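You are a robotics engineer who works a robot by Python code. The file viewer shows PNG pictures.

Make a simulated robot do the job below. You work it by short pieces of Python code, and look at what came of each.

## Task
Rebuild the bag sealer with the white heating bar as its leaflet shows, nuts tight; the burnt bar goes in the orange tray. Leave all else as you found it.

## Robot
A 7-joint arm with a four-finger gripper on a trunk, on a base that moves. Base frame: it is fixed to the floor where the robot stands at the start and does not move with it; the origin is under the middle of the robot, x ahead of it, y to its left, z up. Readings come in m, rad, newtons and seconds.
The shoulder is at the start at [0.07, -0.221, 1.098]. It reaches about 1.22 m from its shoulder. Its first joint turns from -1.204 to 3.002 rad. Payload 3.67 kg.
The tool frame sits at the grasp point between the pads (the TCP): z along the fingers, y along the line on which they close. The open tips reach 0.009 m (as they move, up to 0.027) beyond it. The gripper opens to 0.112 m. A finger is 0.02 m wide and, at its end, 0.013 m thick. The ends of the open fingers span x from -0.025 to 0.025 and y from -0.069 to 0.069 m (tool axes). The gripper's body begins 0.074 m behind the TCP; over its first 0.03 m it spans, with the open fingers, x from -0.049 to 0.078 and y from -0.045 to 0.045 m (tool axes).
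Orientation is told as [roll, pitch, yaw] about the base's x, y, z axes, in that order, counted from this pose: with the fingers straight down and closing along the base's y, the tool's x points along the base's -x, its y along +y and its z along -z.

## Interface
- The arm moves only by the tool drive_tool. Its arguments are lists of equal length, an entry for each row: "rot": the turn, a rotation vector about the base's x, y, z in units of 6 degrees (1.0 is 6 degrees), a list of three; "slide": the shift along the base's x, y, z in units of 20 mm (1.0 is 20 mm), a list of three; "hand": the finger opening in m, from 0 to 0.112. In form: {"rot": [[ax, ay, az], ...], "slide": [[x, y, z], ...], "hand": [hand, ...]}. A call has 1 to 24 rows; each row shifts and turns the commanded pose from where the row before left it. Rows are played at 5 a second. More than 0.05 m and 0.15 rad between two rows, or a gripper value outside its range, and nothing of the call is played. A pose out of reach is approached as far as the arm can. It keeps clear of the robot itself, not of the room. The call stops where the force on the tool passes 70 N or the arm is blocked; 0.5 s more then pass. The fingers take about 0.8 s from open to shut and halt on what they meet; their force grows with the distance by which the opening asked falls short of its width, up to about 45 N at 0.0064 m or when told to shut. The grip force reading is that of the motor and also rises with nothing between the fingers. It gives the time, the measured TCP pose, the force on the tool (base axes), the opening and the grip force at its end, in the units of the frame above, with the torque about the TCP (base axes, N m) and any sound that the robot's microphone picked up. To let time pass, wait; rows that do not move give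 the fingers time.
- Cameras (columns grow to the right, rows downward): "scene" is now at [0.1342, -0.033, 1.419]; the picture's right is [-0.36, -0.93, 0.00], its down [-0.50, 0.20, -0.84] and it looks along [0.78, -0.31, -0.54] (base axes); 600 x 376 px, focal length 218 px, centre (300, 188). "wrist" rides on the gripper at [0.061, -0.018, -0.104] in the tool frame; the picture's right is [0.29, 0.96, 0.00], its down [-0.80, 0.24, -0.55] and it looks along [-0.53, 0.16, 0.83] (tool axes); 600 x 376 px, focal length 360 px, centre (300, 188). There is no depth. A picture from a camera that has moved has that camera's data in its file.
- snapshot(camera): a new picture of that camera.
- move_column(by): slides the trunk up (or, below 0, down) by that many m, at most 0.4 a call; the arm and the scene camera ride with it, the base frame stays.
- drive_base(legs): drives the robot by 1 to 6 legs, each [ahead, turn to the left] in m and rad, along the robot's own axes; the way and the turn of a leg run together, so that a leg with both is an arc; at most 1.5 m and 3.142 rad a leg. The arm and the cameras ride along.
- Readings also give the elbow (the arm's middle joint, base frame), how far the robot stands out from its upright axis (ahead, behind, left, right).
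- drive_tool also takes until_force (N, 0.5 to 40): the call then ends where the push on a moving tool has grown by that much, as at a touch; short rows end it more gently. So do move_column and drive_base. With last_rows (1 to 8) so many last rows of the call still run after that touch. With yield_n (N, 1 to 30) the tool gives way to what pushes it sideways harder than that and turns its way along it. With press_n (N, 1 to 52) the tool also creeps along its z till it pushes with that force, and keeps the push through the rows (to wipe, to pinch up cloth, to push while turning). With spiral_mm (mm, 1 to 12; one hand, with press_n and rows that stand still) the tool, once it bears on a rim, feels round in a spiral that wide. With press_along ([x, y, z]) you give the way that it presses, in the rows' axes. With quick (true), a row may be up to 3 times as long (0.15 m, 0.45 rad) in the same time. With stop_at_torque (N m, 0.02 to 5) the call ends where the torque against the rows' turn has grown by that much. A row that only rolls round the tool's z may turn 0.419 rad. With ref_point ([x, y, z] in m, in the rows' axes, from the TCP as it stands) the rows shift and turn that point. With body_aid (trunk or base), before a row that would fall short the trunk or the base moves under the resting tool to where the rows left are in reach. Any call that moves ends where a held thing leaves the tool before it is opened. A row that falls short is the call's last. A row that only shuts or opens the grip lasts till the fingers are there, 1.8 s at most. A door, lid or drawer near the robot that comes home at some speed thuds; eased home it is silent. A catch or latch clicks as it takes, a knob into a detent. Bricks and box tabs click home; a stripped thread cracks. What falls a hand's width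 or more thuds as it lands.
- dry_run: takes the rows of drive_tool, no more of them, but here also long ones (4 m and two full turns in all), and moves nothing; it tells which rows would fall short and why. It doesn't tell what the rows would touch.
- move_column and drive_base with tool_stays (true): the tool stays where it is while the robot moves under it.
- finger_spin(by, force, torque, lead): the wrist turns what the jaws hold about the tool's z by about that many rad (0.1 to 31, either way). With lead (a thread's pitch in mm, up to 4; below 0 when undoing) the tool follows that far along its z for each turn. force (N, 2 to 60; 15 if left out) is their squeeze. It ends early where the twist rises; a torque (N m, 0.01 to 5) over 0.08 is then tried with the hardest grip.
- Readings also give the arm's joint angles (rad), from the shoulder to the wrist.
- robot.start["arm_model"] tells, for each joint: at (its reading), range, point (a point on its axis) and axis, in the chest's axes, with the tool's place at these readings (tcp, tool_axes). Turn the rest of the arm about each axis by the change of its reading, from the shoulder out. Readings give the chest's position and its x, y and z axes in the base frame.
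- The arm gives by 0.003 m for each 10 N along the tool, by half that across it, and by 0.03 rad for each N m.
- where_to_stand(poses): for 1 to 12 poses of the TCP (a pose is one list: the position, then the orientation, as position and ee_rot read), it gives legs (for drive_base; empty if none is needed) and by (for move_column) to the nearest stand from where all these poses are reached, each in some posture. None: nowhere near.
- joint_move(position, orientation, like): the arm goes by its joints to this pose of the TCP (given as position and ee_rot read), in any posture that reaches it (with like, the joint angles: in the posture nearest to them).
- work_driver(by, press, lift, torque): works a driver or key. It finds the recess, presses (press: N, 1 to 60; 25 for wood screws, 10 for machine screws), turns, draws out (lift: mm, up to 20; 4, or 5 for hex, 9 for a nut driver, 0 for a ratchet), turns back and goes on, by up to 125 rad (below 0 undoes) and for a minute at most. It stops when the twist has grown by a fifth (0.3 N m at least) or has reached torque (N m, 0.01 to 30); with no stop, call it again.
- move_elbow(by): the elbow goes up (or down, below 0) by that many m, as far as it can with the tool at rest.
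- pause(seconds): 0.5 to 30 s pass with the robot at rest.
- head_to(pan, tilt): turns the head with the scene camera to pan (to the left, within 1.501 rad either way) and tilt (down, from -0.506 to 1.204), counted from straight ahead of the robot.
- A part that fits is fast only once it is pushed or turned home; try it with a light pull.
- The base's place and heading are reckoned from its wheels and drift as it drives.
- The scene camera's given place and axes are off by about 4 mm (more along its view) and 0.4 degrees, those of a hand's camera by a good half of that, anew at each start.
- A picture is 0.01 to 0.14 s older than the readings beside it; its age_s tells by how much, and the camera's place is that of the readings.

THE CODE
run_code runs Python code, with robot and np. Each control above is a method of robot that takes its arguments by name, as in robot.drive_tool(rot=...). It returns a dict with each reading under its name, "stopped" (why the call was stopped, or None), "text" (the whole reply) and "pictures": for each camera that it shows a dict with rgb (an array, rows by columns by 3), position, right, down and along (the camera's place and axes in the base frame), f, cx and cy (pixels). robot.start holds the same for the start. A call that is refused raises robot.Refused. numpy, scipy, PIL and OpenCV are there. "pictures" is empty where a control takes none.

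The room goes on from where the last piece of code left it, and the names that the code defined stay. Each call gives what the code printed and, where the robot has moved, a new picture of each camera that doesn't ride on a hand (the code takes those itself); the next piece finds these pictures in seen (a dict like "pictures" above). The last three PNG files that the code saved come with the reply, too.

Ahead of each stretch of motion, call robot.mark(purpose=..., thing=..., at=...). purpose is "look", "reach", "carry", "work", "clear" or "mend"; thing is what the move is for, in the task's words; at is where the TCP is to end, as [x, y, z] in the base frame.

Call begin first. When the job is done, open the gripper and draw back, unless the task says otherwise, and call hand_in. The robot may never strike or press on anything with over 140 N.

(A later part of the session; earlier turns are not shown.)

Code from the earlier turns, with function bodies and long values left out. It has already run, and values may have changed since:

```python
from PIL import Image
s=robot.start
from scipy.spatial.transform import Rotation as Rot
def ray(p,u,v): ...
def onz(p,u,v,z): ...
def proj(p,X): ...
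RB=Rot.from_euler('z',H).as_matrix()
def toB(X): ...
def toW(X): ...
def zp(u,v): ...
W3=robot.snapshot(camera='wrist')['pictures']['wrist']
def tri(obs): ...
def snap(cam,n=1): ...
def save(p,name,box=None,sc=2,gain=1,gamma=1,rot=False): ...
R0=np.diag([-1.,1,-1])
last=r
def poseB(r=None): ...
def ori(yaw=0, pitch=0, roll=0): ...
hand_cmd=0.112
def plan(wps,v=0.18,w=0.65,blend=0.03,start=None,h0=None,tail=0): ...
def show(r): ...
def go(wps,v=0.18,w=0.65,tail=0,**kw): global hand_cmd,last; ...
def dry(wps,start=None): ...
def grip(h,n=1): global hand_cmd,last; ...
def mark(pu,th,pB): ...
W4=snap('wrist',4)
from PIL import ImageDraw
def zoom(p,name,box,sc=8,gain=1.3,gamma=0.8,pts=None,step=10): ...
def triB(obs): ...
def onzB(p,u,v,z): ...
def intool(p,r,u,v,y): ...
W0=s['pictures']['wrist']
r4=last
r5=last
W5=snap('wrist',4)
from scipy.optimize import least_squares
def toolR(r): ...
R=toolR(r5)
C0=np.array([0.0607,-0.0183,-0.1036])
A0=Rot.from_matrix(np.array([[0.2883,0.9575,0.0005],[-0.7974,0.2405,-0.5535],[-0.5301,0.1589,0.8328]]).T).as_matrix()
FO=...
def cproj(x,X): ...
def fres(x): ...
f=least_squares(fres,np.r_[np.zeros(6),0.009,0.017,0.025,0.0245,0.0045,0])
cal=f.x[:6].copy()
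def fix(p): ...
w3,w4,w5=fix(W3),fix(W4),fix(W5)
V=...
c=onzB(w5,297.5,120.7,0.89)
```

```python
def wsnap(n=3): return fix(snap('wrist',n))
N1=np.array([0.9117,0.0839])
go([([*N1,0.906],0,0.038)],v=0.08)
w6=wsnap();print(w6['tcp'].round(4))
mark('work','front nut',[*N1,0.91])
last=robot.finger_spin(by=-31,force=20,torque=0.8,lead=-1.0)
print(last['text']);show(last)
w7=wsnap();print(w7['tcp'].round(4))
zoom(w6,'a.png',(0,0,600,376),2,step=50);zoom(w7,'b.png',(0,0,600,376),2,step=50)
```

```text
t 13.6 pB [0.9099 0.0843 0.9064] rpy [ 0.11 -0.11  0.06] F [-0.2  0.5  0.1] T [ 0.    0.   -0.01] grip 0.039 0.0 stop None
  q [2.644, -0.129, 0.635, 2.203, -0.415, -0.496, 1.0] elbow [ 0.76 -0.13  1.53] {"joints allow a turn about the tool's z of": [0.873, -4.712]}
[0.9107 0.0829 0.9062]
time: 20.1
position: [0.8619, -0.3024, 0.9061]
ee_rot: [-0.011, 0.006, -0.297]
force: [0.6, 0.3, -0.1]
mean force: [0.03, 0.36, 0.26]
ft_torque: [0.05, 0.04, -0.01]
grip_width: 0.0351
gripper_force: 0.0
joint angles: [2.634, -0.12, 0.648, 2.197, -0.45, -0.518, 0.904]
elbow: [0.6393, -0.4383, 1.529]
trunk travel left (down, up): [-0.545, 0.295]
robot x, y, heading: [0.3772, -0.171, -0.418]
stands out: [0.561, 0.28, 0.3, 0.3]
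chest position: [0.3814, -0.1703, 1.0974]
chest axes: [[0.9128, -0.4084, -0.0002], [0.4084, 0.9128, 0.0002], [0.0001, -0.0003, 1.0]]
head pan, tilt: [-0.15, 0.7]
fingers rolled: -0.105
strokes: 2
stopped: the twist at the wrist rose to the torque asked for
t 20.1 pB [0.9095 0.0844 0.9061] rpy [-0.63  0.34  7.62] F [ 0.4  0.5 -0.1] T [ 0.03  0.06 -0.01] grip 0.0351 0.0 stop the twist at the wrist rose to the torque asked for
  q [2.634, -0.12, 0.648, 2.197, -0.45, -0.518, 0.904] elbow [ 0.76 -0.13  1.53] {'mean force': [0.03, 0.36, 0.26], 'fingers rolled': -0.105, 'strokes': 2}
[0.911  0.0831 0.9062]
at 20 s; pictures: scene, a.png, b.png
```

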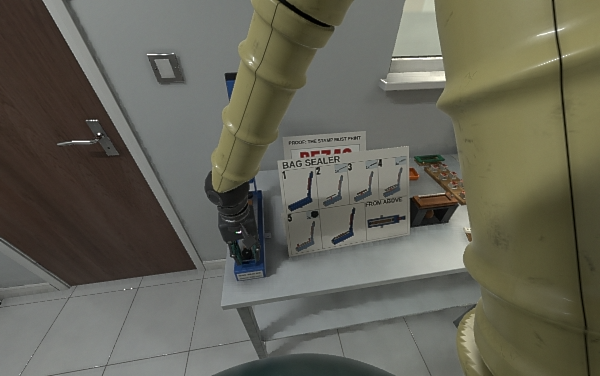

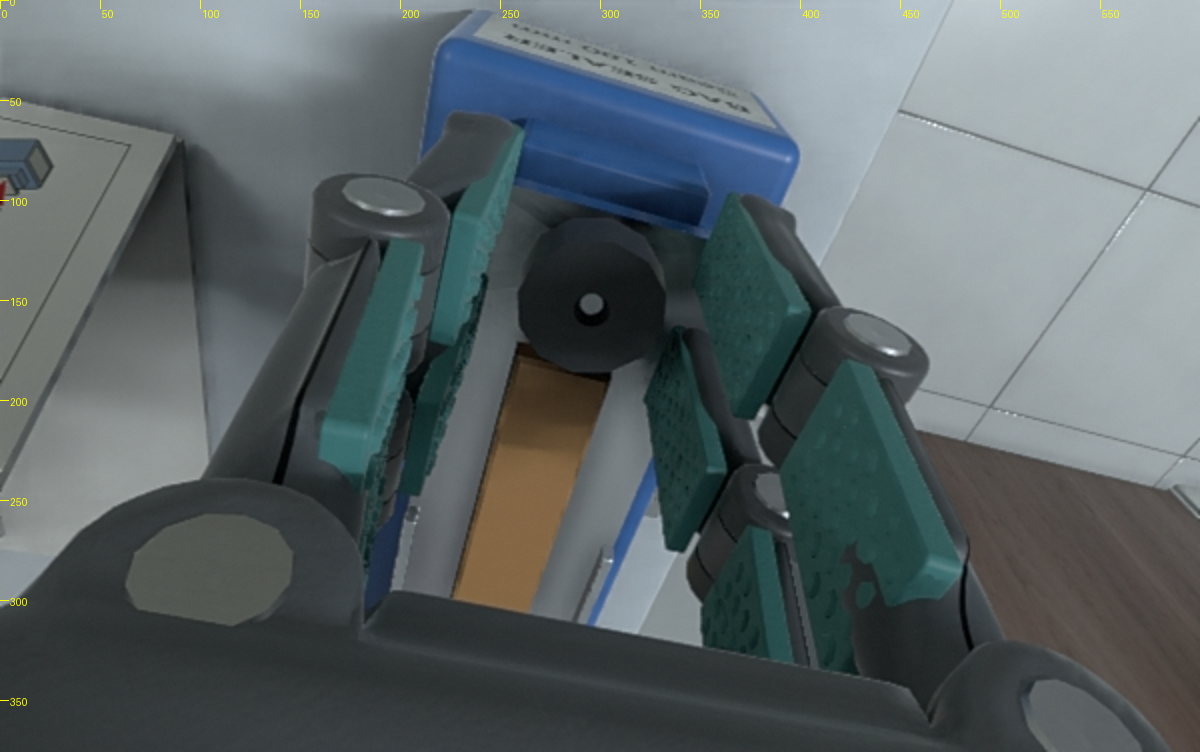

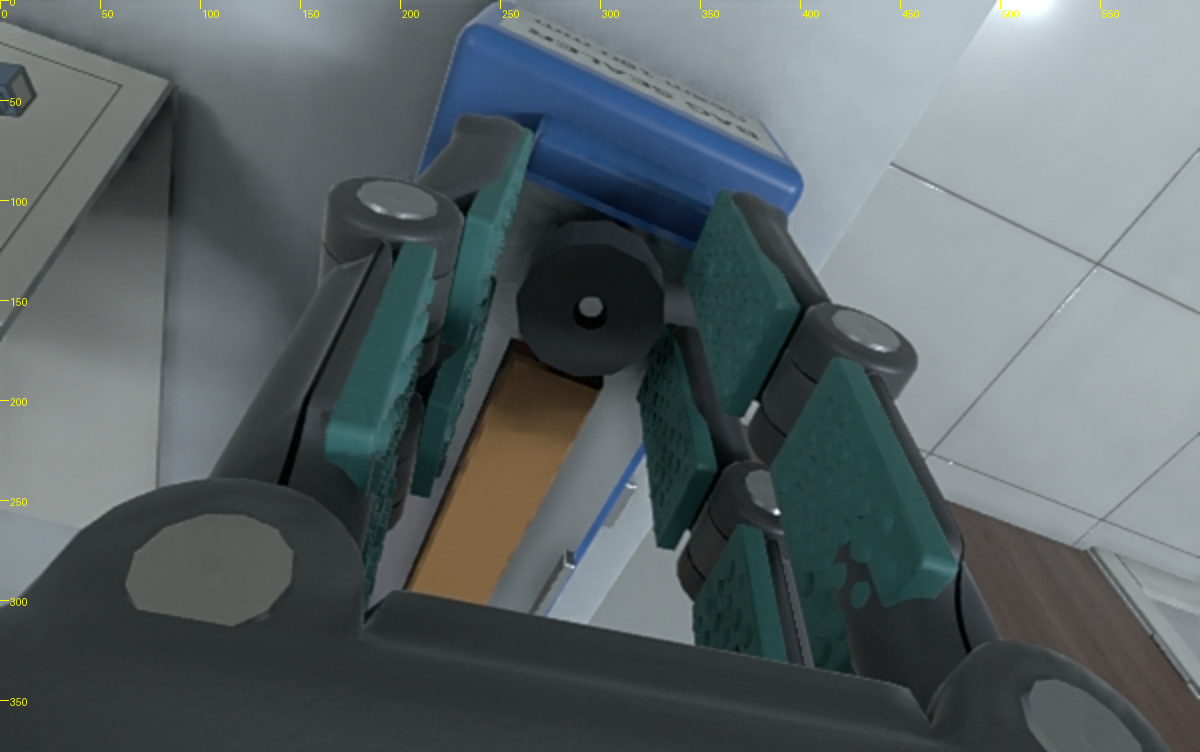

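```python
import cv2
def ortho(p,z,ca,cl,ha,hl,res=0.0001,gain=1.3,gamma=0.8):
    aa=np.arange(ca+ha,ca-ha,-res);ll=np.arange(cl+hl,cl-hl,-res)
    A,L=np.meshgrid(aa,ll,indexing='ij');X=toW(np.stack([A.ravel(),L.ravel(),np.full(A.size,z)],1))
    uv=(proj(p,X)-0.5).reshape(*A.shape,2).astype(np.float32)
    im=cv2.remap(np.asarray(p['rgb']).astype(np.float32),uv[...,0],uv[...,1],cv2.INTER_CUBIC)
    return (255*np.clip(im*gain/255,0,1)**gamma).astype(np.uint8)
def orthog(p,z,ca,cl,ha,hl,res=0.0001,step=0.01,**k):
    im=Image.fromarray(ortho(p,z,ca,cl,ha,hl,res,**k));d=ImageDraw.Draw(im)
    for a in np.arange(np.ceil((ca-ha)/step)*step,ca+ha,step):
        y=(ca+ha-a)/res;d.text((2,y-5),'%.3f'%a,fill='yellow')
        for l in np.arange(np.ceil((cl-hl)/step)*step,cl+hl,step):
            x=(cl+hl-l)/res;d.line([(x-2,y),(x+2,y)],fill='red');d.line([(x,y-2),(x,y+2)],fill='red');d.text((x-12,2),'%.3f'%l,fill='yellow')
    return np.array(im)
Image.fromarray(np.hstack([orthog(p,0.893,*N1,0.025,0.025,gain=2.2) for p in (w5,w6,w7)])).save('a.png')
triB([(w4,275.3,81.2),(w5,297.5,120.7),(w6,295.7,154.3)])
triB([(w4,275.6,80.1),(w5,297.5,118.7),(w6,295.7,151.5)])
zoom(w7,'b.png',(230,80,370,210),8,2.2)
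```

```text
[0.9134 0.084  0.8875] [[0.3, 0.3], [-0.7, -1.2], [0.3, 1.0]]
[0.9135 0.084  0.885 ] [[0.2, 0.3], [-0.7, -1.2], [0.4, 1.0]]
at 20 s; pictures: a.png, b.png
```

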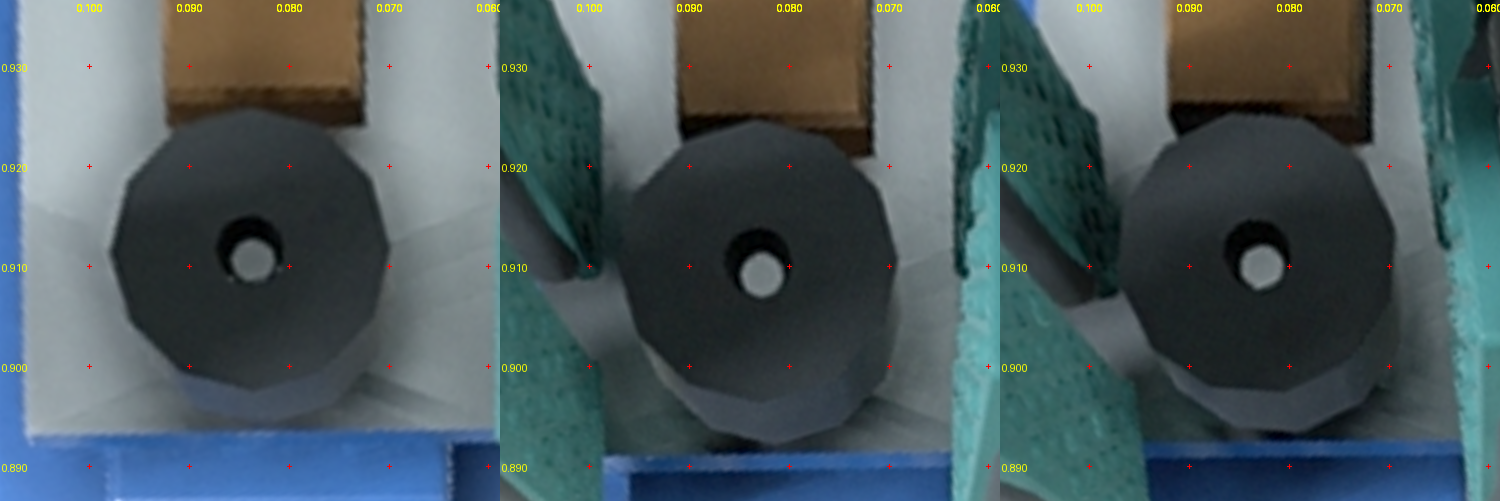

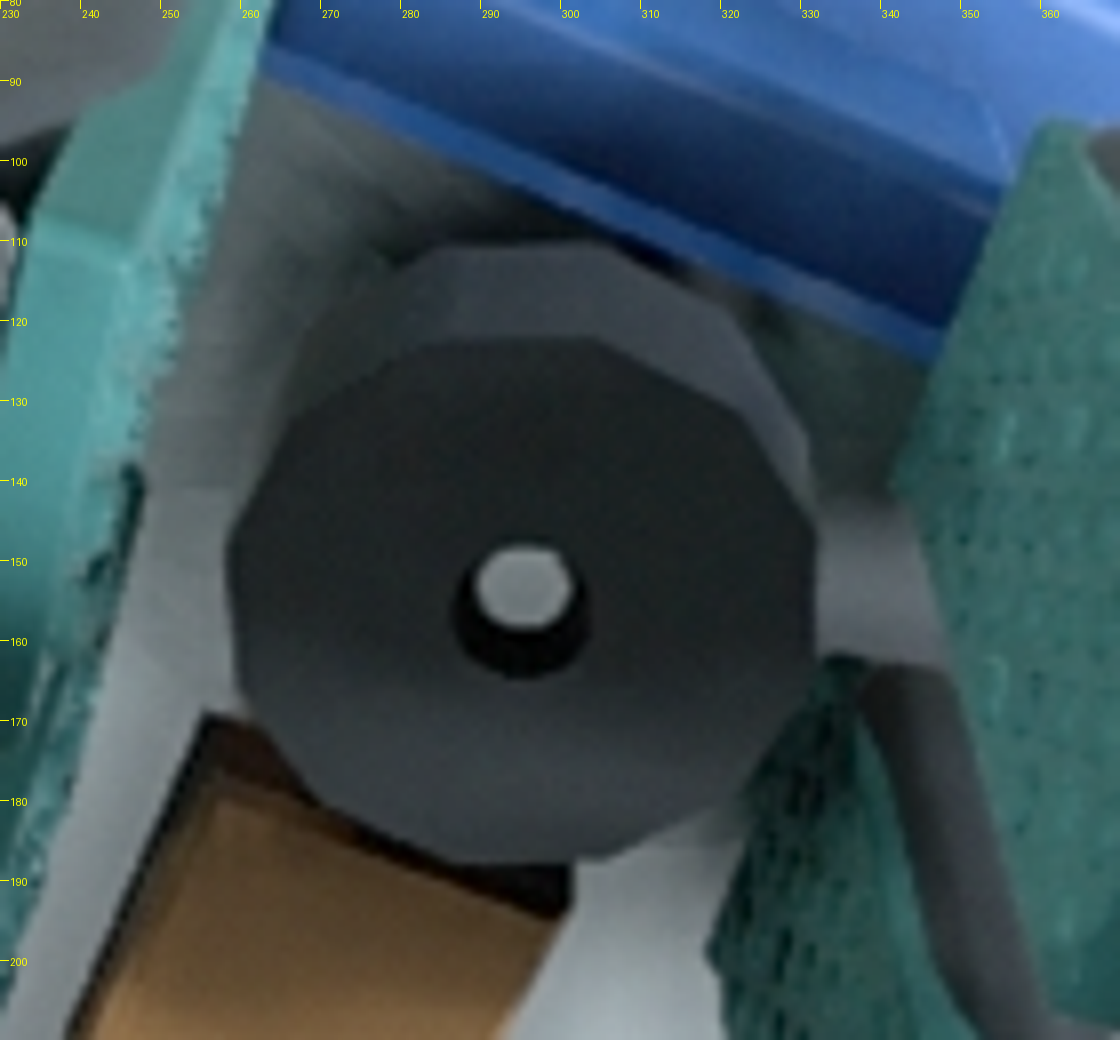

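```python
mark('work','front nut',[*N1,0.912])
last=robot.finger_spin(by=-31,force=20,torque=1.3,lead=-1.0)
show(last)
w8=wsnap();print(w8['tcp'].round(4))
zoom(w8,'a.png',(0,0,600,376),2,step=50);zoom(w8,'b.png',(230,80,370,210),8,2.2)
```

```text
t 26.5 pB [0.9103 0.0839 0.9054] rpy [-1.72  0.92 11.12] F [0.7 0.2 0.3] T [ 0.04 -0.05 -0.03] grip 0.0351 0.1 stop the twist at the wrist rose to the torque asked for
  q [2.632, -0.127, 0.649, 2.19, -0.452, -0.539, 0.846] elbow [ 0.76 -0.13  1.53] {'mean force': [0.2, 0.73, 0.67], 'fingers rolled': -0.052, 'strokes': 2}
[0.9105 0.0844 0.9069]
at 27 s; pictures: scene, a.png, b.png
```

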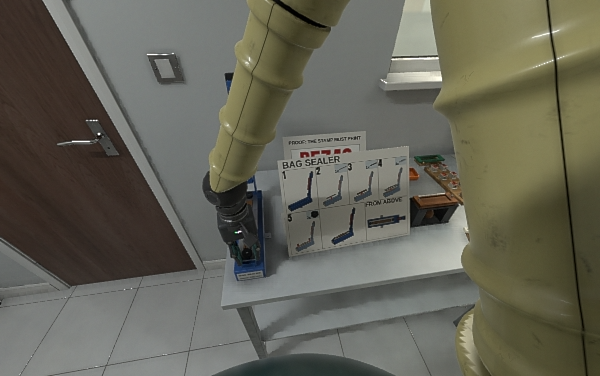

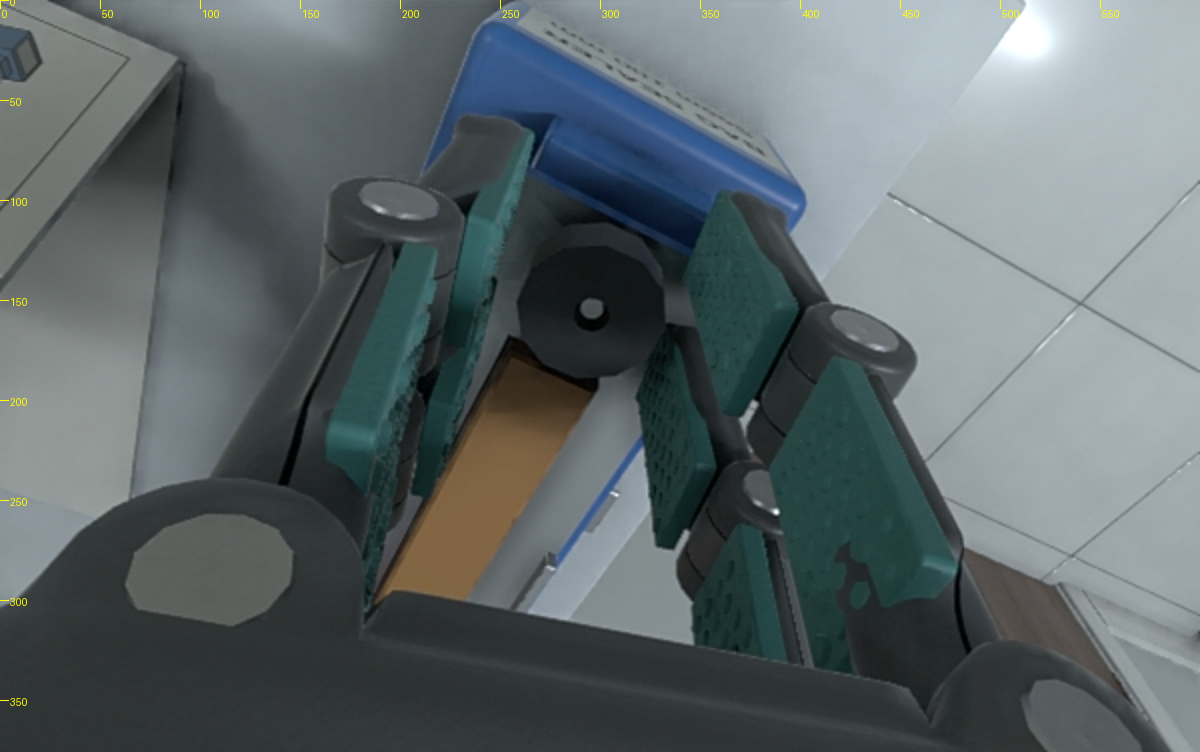

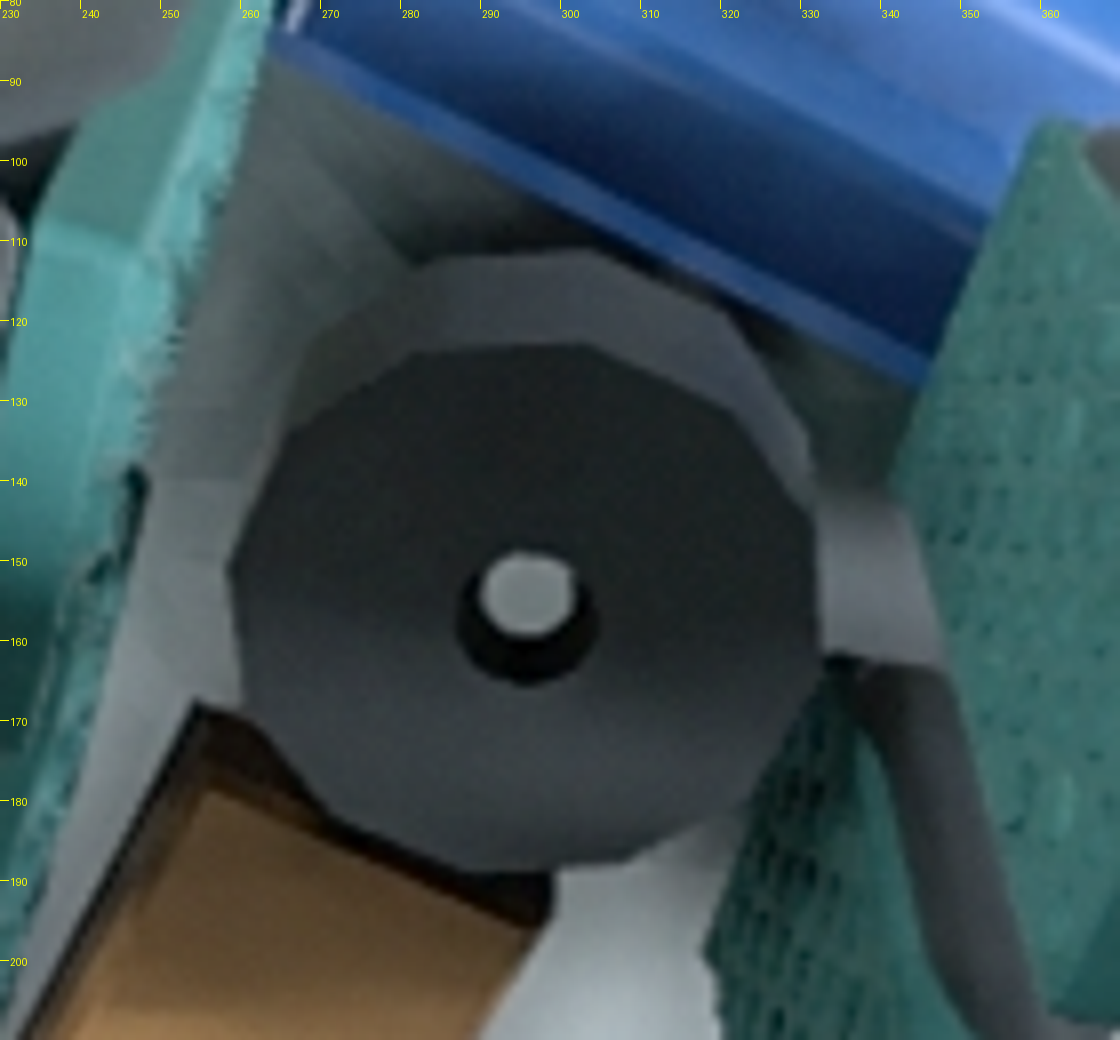

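```python
def multi(ps,boxes,name,sc,gain=1.8):
    ims=[]
    for p,b in zip(ps,boxes):
        zoom(p,'/tmp/t.jpg',b,sc,gain);ims.append(np.array(Image.open('/tmp/t.jpg')))
    Image.fromarray(np.hstack(ims)).save(name)
def boxat(p,X,hw,hh):
    u,v=proj(p,toW(X));return (int(u-hw),int(v-hh),int(u-hw)+2*hw,int(v-hh)+2*hh)
X=[0.933,0.084,0.878]
multi([w3,w4],[(95,0,155,50),boxat(w4,X,30,25)],'a.png',13)
multi([w5,w6],[boxat(p,X,30,25) for p in (w5,w6)],'b.png',13)
multi([w7,w8],[boxat(p,X,30,25) for p in (w7,w8)],'c.png',13)
```

```text
at 27 s; pictures: a.png, b.png, c.png
```

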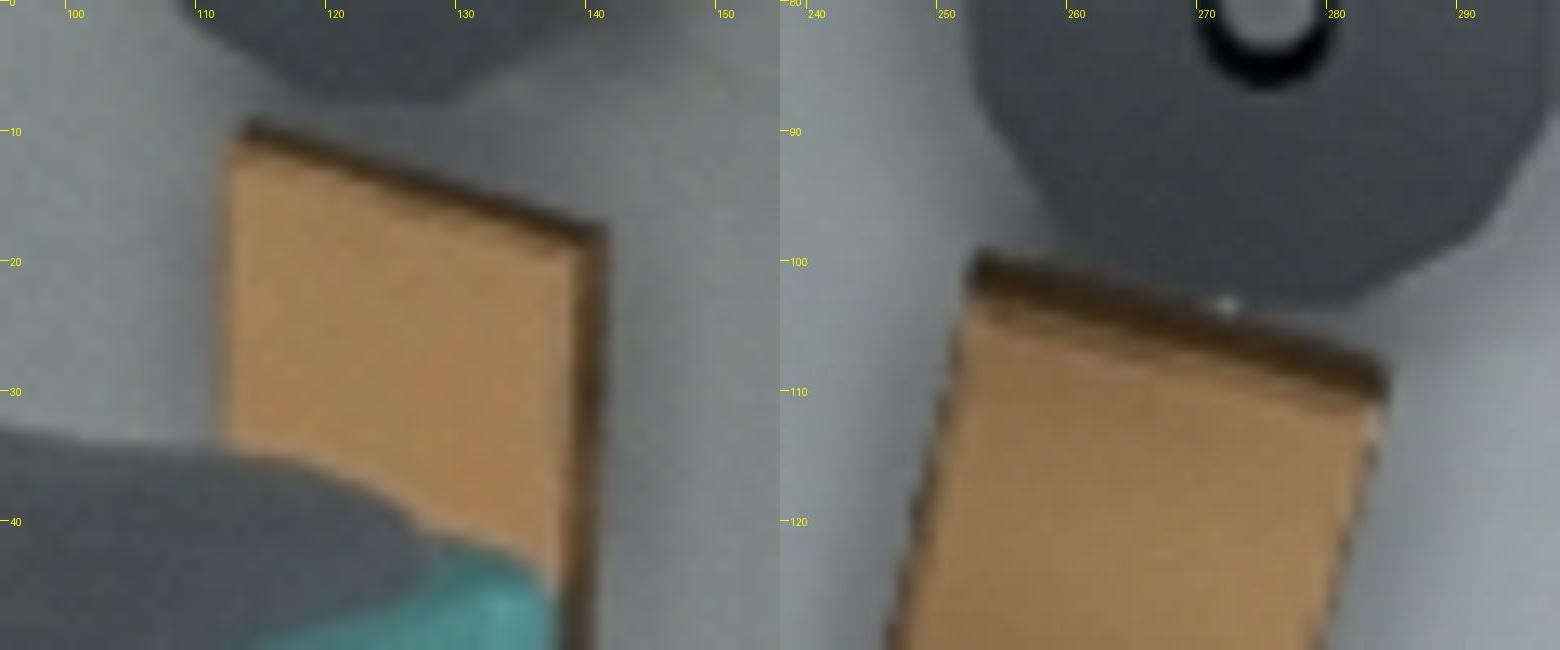

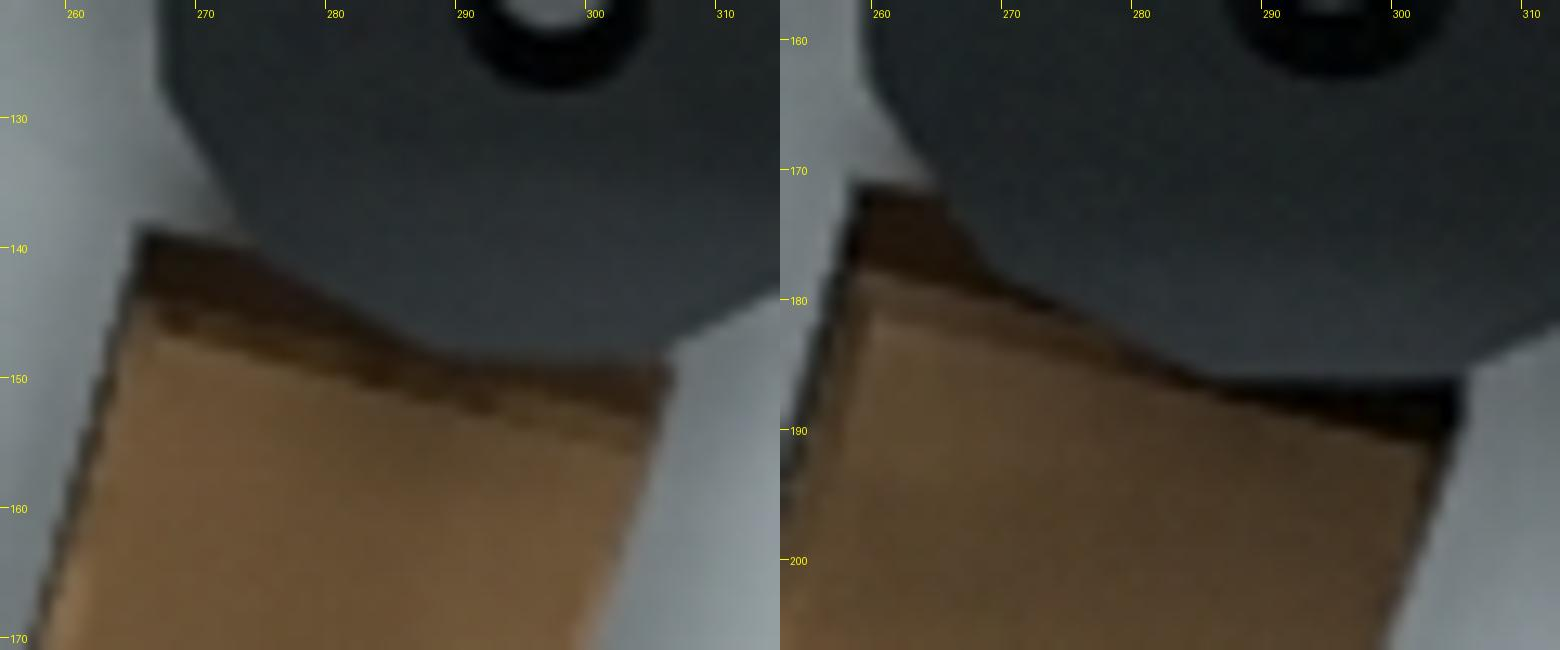

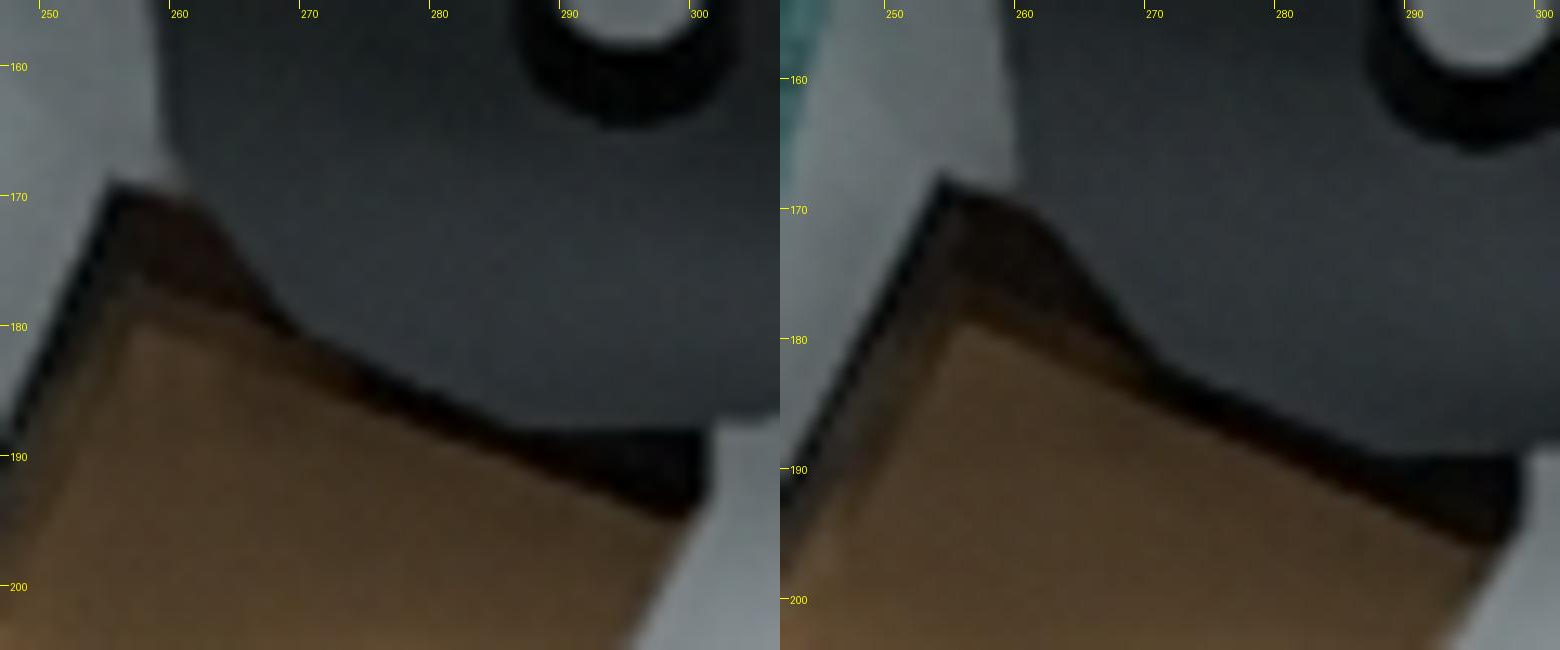

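```python
def bundle(cams,obs,sp=0.0005,sr=0.0015,spx=0.4,extra=None):
    names=list(obs);cn=list(cams)
    X0=np.array([tri([(cams[c],*uv) for c,uv in obs[n].items()])[0] for n in names])
    def mod(x):
        o={}
        for i,c in enumerate(cn):
            q=dict(cams[c]);d=x[6*i:6*i+6];R=Rot.from_rotvec(d[3:]).as_matrix()
            q['position']=q['position']+d[:3]
            for k in('right','down','along'):q[k]=R@q[k]
            o[c]=q
        return o
    n0=6*len(cn)
    def res(x):
        cs=mod(x);X=x[n0:].reshape(-1,3);o=[]
        for n,Xi in zip(names,X):
            for c,uv in obs[n].items(): o+=list((proj(cs[c],Xi)-uv)/spx)
        if extra: o+=list(extra({n:toB(Xi) for n,Xi in zip(names,X)}))
        return np.r_[o,(x[:n0].reshape(-1,6)/([sp]*3+[sr]*3)).ravel()]
    f=least_squares(res,np.r_[np.zeros(n0),X0.ravel()],x_scale=0.001)
    cov=np.linalg.inv(f.jac.T@f.jac);sd=np.sqrt(np.diag(cov))[n0:].reshape(-1,3)
    out={n:toB(X) for n,X in zip(names,f.x[n0:].reshape(-1,3))}
    for n,e in zip(names,sd): print(n,out[n].round(4),'sdz',e[2].round(4))
    print('cost',f.cost,'max',np.abs(f.fun).max());print((f.x[:n0].reshape(-1,6)*1000).round(1))
    return out,mod(f.x)
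cams=dict(w3=w3,w4=w4,w5=w5,w6=w6,w7=w7,w8=w8)
obs=dict(
winR=dict(w3=(113.7,9),w4=(253,99),w5=(265.7,138.3),w6=(258.5,170.8),w7=(255.5,168.6),w8=(254.3,167.3)),
winL=dict(w3=(141.8,17.3),w4=(285,107.8),w5=(307,149)),
covR=dict(w3=(112.6,11),w4=(252.7,102.4),w5=(265.3,143.6),w6=(258.5,177.3),w7=(256,176),w8=(254.7,174.8)),
covL=dict(w3=(139.3,19.1),w4=(284.7,111.1),w5=(305.6,153.4),w6=(305,191.5),w7=(301,195.7),w8=(298,197)),
frL=dict(w4=(324.3,65),w5=(359.8,96)),
hole=dict(w4=(275.3,81.2),w5=(297.5,120.7),w6=(295.7,154.3),w7=(295.3,156.3),w8=(295.8,157.2)),
foot=dict(w3=(209.8,101.2),w4=(317.3,174.8)),
leaf=dict(w4=(132,37),w5=(114.5,52.7),w6=(89.5,68),w7=(86.5,40),w8=(89.7,31)),
tabL=dict(w3=(153.3,88.7),w4=(285.2,183.4),w5=(304,238.5)),
)
pts,cs=bundle(cams,obs)
```

```text
winR [0.9317 0.0732 0.8772] sdz 0.0011
winL [0.9312 0.095  0.8783] sdz 0.0012
covR [0.9323 0.074  0.8816] sdz 0.0011
covL [0.9317 0.0947 0.8838] sdz 0.001
frL [0.8986 0.1116 0.8736] sdz 0.0027
hole [0.9135 0.0844 0.8879] sdz 0.0014
foot [1.0167 0.1489 0.8032] sdz 0.0021
leaf [ 0.9378 -0.0308  0.8047] sdz 0.0034
tabL [0.9857 0.1103 0.8834] sdz 0.001
cost 59.05382110035854 max 3.750412373220655
[[-0.3 -0.1 -0.1  0.1  0.9 -0.5]
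 [ 0.   0.3  0.2  0.4 -0.3 -0. ]
 [-0.1  0.4  0.4 -0.3  0.5 -0.1]
 [ 0.4  0.8  1.1 -0.2 -0.3  0.5]
 [ 0.1 -0.1 -0.7 -0.7 -1.1  1.9]
 [-0.2 -1.3 -0.8  0.9  0.8 -2. ]]
at 27 s; pictures: none, as the robot has not moved
```

```python
def cur():
    w=fix(snap('wrist'));p,R=poseB();return (p+w['tcp'])/2
def touch(d,step=0.0007,f=2.5,dirn=(0,0,-1),**kw):
    global last
    n=int(np.ceil(d/step));v=toW(np.array(dirn,float))*d/n/0.02
    last=robot.drive_tool(rot=[[0,0,0]]*n,slide=[v.tolist()]*n,hand=[hand_cmd]*n,until_force=f,**kw);show(last);return last
N1=np.array([0.9132,0.0842]);hand_cmd=0.0351
mark('mend','front nut',[*N1,0.911])
go([([*N1,0.914],11,None,0.03),([*N1,0.914],27)])
touch(0.008)
w9=wsnap();print(w9['tcp'].round(4))
zoom(w9,'a.png',(150,30,450,260),4,1.6,step=50)
```

```text
t 28.1 pB [0.9134 0.0841 0.9143] rpy [ 0.17  0.06 27.39] F [ 0.7 -0.1 -0.5] T [-0.01  0.    0.01] grip 0.0351 0.1 stop None
  q [2.604, -0.058, 0.681, 2.197, -0.562, -0.553, 0.653] elbow [ 0.78 -0.16  1.53] {"joints allow a turn about the tool's z of": [1.222, -4.189]}
t 30.2 pB [0.9144 0.0829 0.9105] rpy [ 0.23  0.17 27.33] F [ 0.2 -0.   0.6] T [-0.01 -0.04  0.  ] grip 0.0351 0.0 stop stopped in row 8: the force on the tool changed by as much as was asked; the commanded pose now lies on the row's line, as far along as the tool got
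  q [2.601, -0.063, 0.675, 2.197, -0.564, -0.545, 0.654] elbow [ 0.78 -0.16  1.52] {"joints allow a turn about the tool's z of": [1.222, -4.189], 'stopped in row 8': "the force on the tool changed by as much as was asked; the commanded pose now lies on the row's line, as far along as the tool got"}
[0.9141 0.0831 0.9118]
at 30 s; pictures: scene, a.png
```

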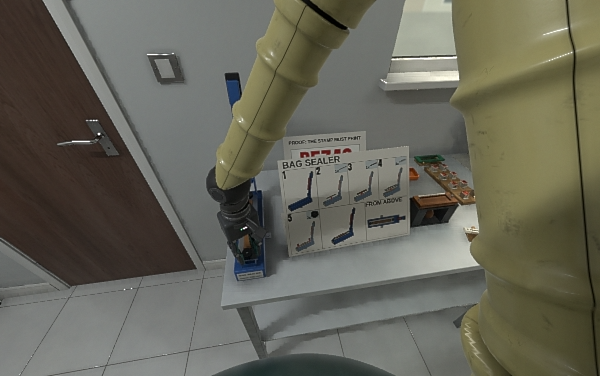

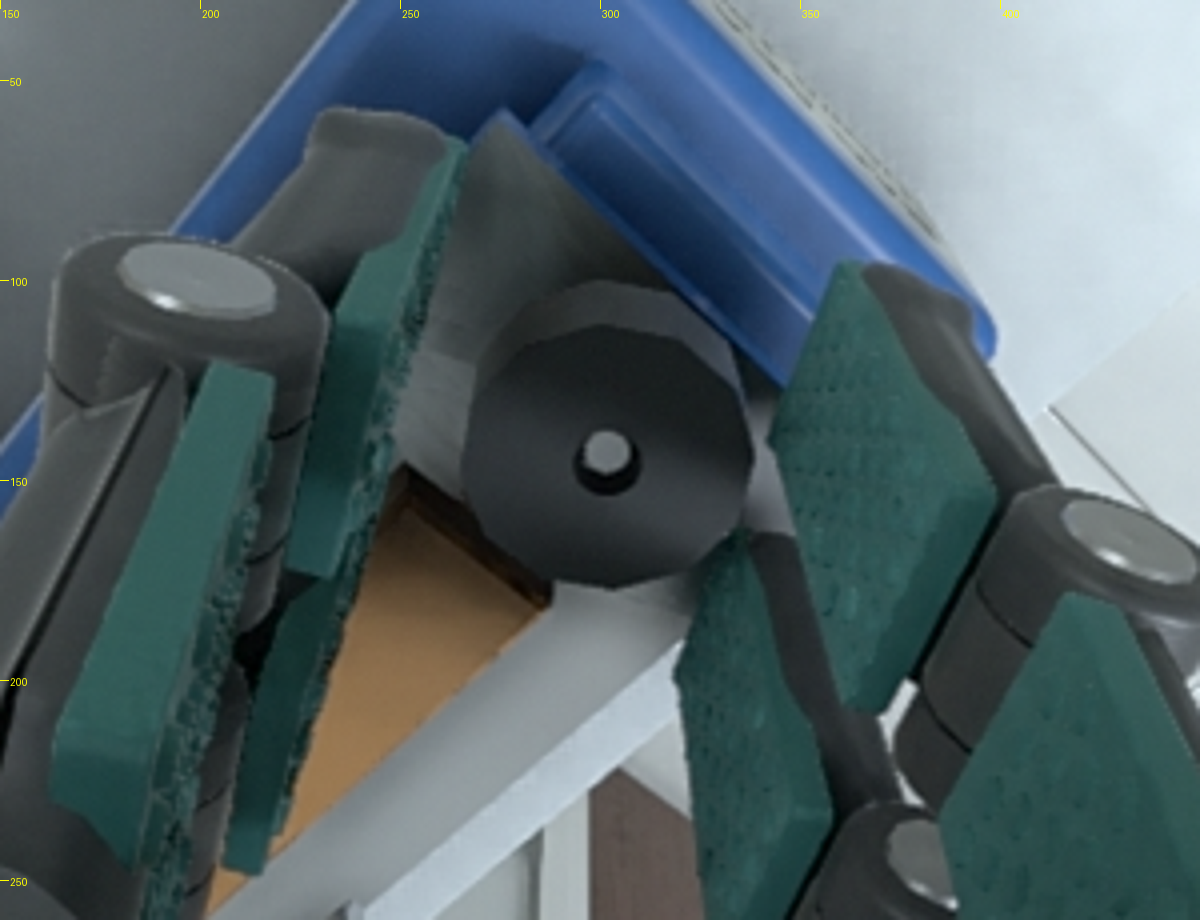

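```python
c=onzB(w9,302,145.3,0.8903);print(c.round(4),(c-w9['tcp']).round(4))
def rel(d,R=None,h=None,v=0.1,**k):
    p,R0_=poseB();return go([(p+np.array(d),R,h)],v=v,**k)
d=c-w9['tcp']
rel([d[0],d[1],0.0012])
mark('work','front nut',[*N1,0.918])
last=robot.finger_spin(by=-31,force=20,torque=0.7,lead=-1.0)
show(last)
w10=wsnap();print(w10['tcp'].round(4))
zoom(w10,'a.png',(150,30,450,260),4,1.6,step=50)
```

```text
[0.9122 0.085  0.8903] [-0.0019  0.002  -0.0215]
t 30.9 pB [0.9136 0.0852 0.9117] rpy [ 0.23  0.17 27.33] F [ 0.4 -1.  -0.5] T [ 0.02 -0.02  0.03] grip 0.0351 0.1 stop None
  q [2.602, -0.065, 0.681, 2.197, -0.559, -0.548, 0.656] elbow [ 0.78 -0.16  1.53] {"joints allow a turn about the tool's z of": [1.222, -4.189]}
t 92.4 pB [0.9107 0.0825 0.9205] rpy [   0.23    0.17 -113.1 ] F [-1.4  0.1 -0.1] T [0.04 0.02 0.04] grip 0.0236 44.9 stop it has come off its thread and is still held
  q [2.215, 0.29, 1.059, 2.204, -1.187, -1.005, -2.663] elbow [ 0.91 -0.33  1.39] {'fingers rolled': -25.831, 'strokes': 9}
[0.9113 0.0835 0.9221]
at 92 s; pictures: scene, a.png
```

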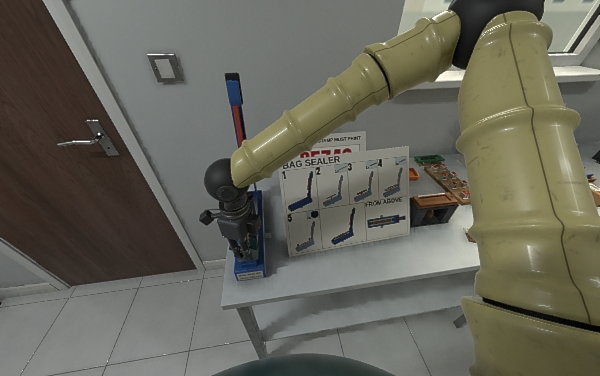

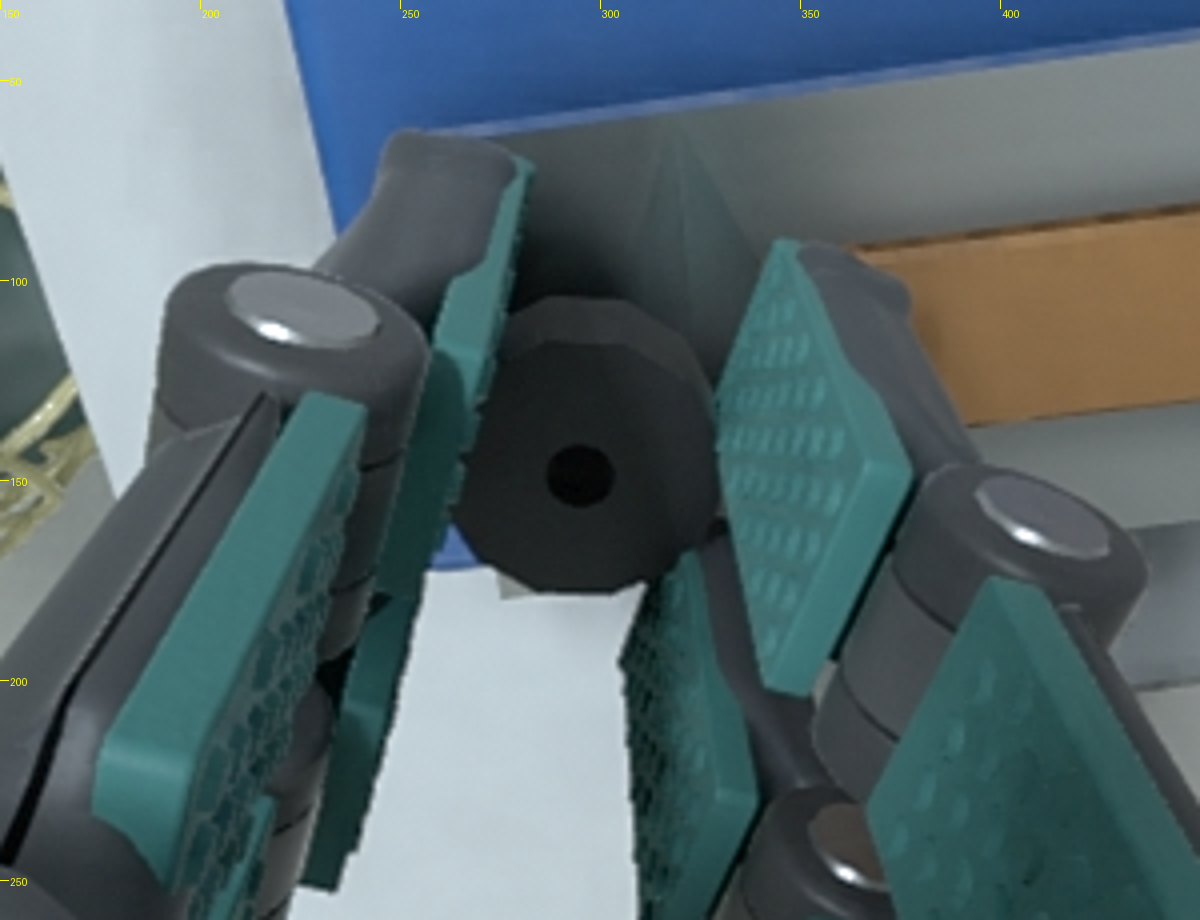

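```python
def toolpt(p,u,v,z):
    o,d=ray(p,u,v);o=p['R'].T@(toB(o)-p['tcp']);d=p['R'].T@toB(d);return o+d*(z-o[2])/d[2]
print([toolpt(w10,295,149,z).round(4) for z in(0.02,0.0215,0.023)])
hand_cmd=0.0
PK1=np.array([0.87,-0.015])
mark('carry','front nut',[*PK1,0.834])
p,R=poseB()
go([([p[0],p[1],0.945],None,None,0.05),([0.89,0.04,0.945],180),([*PK1,0.92],115),([*PK1,0.88],90)],w=0.72)
w11=wsnap()
go([([*PK1,0.839],90)],v=0.08)
touch(0.009,step=0.001)
w12=wsnap();print(w12['tcp'])
zoom(w11,'a.png',(0,0,600,376),2,step=50);zoom(w12,'b.png',(0,0,600,376),2,step=50)
```

```text
[array([-0.0008,  0.0001,  0.02  ]), array([-0.0016,  0.0003,  0.0215]), array([-0.0023,  0.0005,  0.023 ])]
t 97.4 pB [ 0.8704 -0.0145  0.8816] rpy [6.000e-02 6.000e-02 9.018e+01] F [ 0.8 -0.1  0.1] T [-0.04  0.01  0.01] grip 0.0236 44.9 stop None
  q [2.642, -0.007, 0.538, 2.402, -0.7, -0.384, -0.419] elbow [ 0.76 -0.19  1.54] {"joints allow a turn about the tool's z of": [1.92, -3.142]}
t 98.6 pB [ 0.8699 -0.0148  0.839 ] rpy [ 0.17  0.   89.84] F [-0.1 -0.4  0.7] T [-0.01 -0.   -0.01] grip 0.0236 45.0 stop None
  q [2.58, -0.099, 0.483, 2.398, -0.724, -0.265, -0.389] elbow [ 0.79 -0.15  1.52] {"joints allow a turn about the tool's z of": [1.571, -3.142]}
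t 100.3 pB [ 0.8697 -0.0146  0.8354] rpy [ 0.17  0.   89.84] F [0.5 0.3 1. ] T [-0.02  0.01 -0.03] grip 0.0236 44.9 stop stopped in row 6: the force on the tool changed by as much as was asked; the commanded pose now lies on the row's line, as far along as the tool got
  q [2.574, -0.11, 0.478, 2.398, -0.726, -0.253, -0.386] elbow [ 0.79 -0.14  1.51] {"joints allow a turn about the tool's z of": [1.396, -3.142], 'stopped in row 6': "the force on the tool changed by as much as was asked; the commanded pose now lies on the row's line, as far along as the tool got"}
[ 0.87092142 -0.01587348  0.8335655 ]
at 100 s; pictures: scene, a.png, b.png
```

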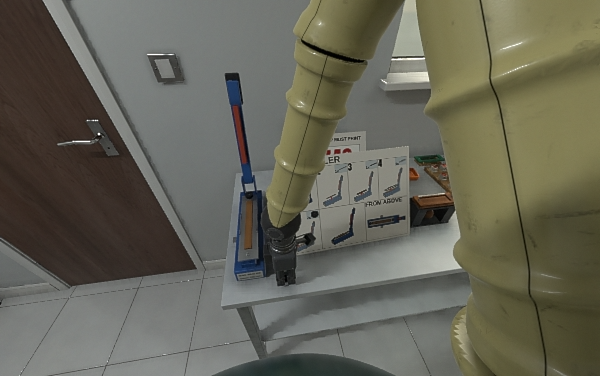

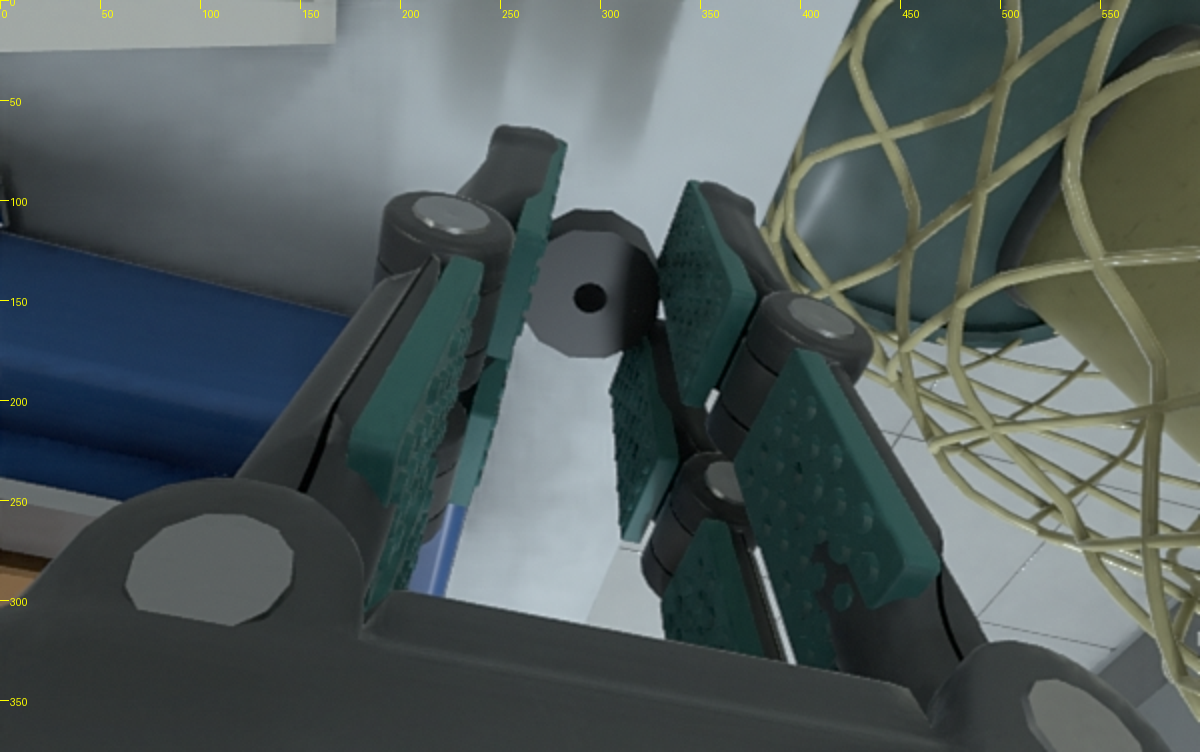

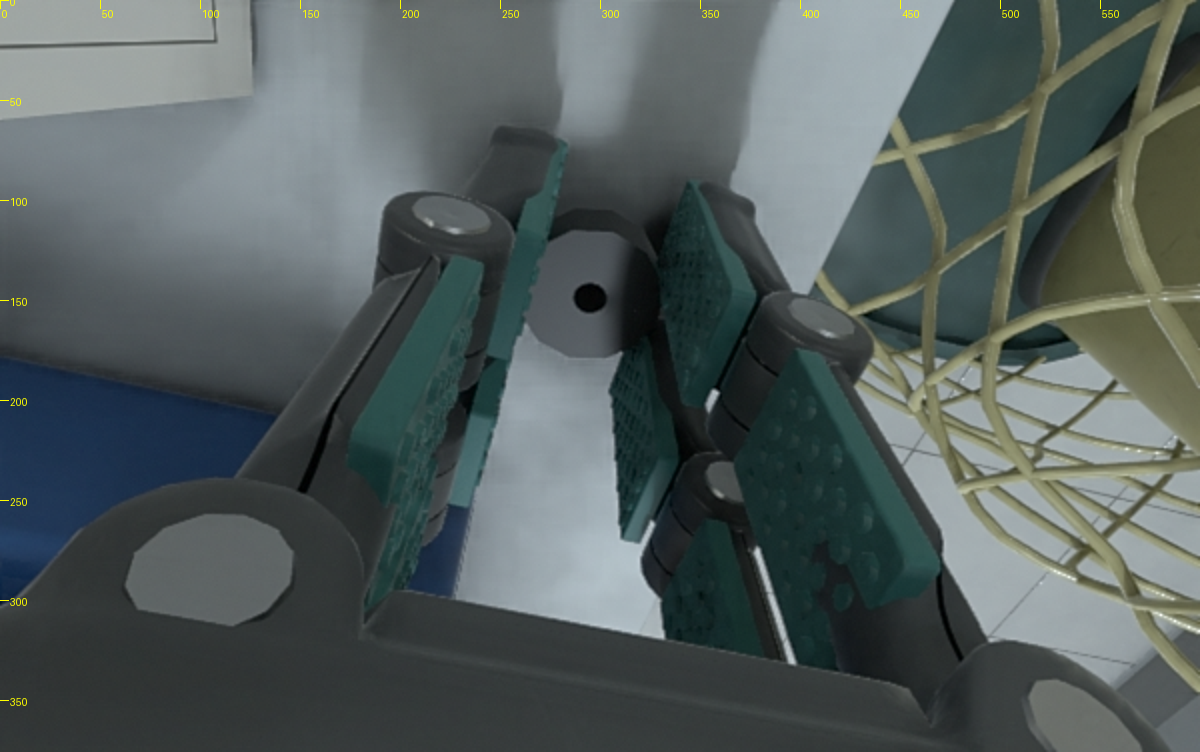

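```python
NUT1_park=(w12['tcp']+poseB()[0])/2
mark('clear','front nut',[*PK1,0.90])
grip(0.04)
mark('reach','rear nut',[1.155,0.086,0.912])
go([([*PK1,0.86],90,None,0.1),([0.872,-0.005,0.94],65),([0.93,0.08,0.965],25),([1.09,0.086,0.965],0)])
w13=wsnap();P13=snap('scene',3)
zoom(w13,'a.png',(0,0,600,376),2.5,step=50)
```

```text
t 101.0 pB [ 0.8698 -0.0147  0.8352] rpy [ 0.17  0.   89.84] F [ 0.   0.1 -0.5] T [-0.02 -0.01  0.01] grip 0.0395 0.1 stop None
  q [2.573, -0.108, 0.478, 2.396, -0.726, -0.253, -0.387] elbow [ 0.79 -0.14  1.51] {'mean force': [-0.16, 0.18, 0.25], "joints allow a turn about the tool's z of": [1.396, -3.142]}
t 104.6 pB [1.0915 0.0873 0.9645] rpy [-0.52  0.06  0.06] F [-1.1 -0.3  0.9] T [-0.01  0.   -0.01] grip 0.0395 0.1 stop None
  q [2.594, -0.229, 0.41, 1.796, -0.052, -0.761, 0.513] elbow [ 0.78 -0.08  1.51] {"joints allow a turn about the tool's z of": [0.0, -4.363]}
at 105 s; pictures: scene, a.png
```

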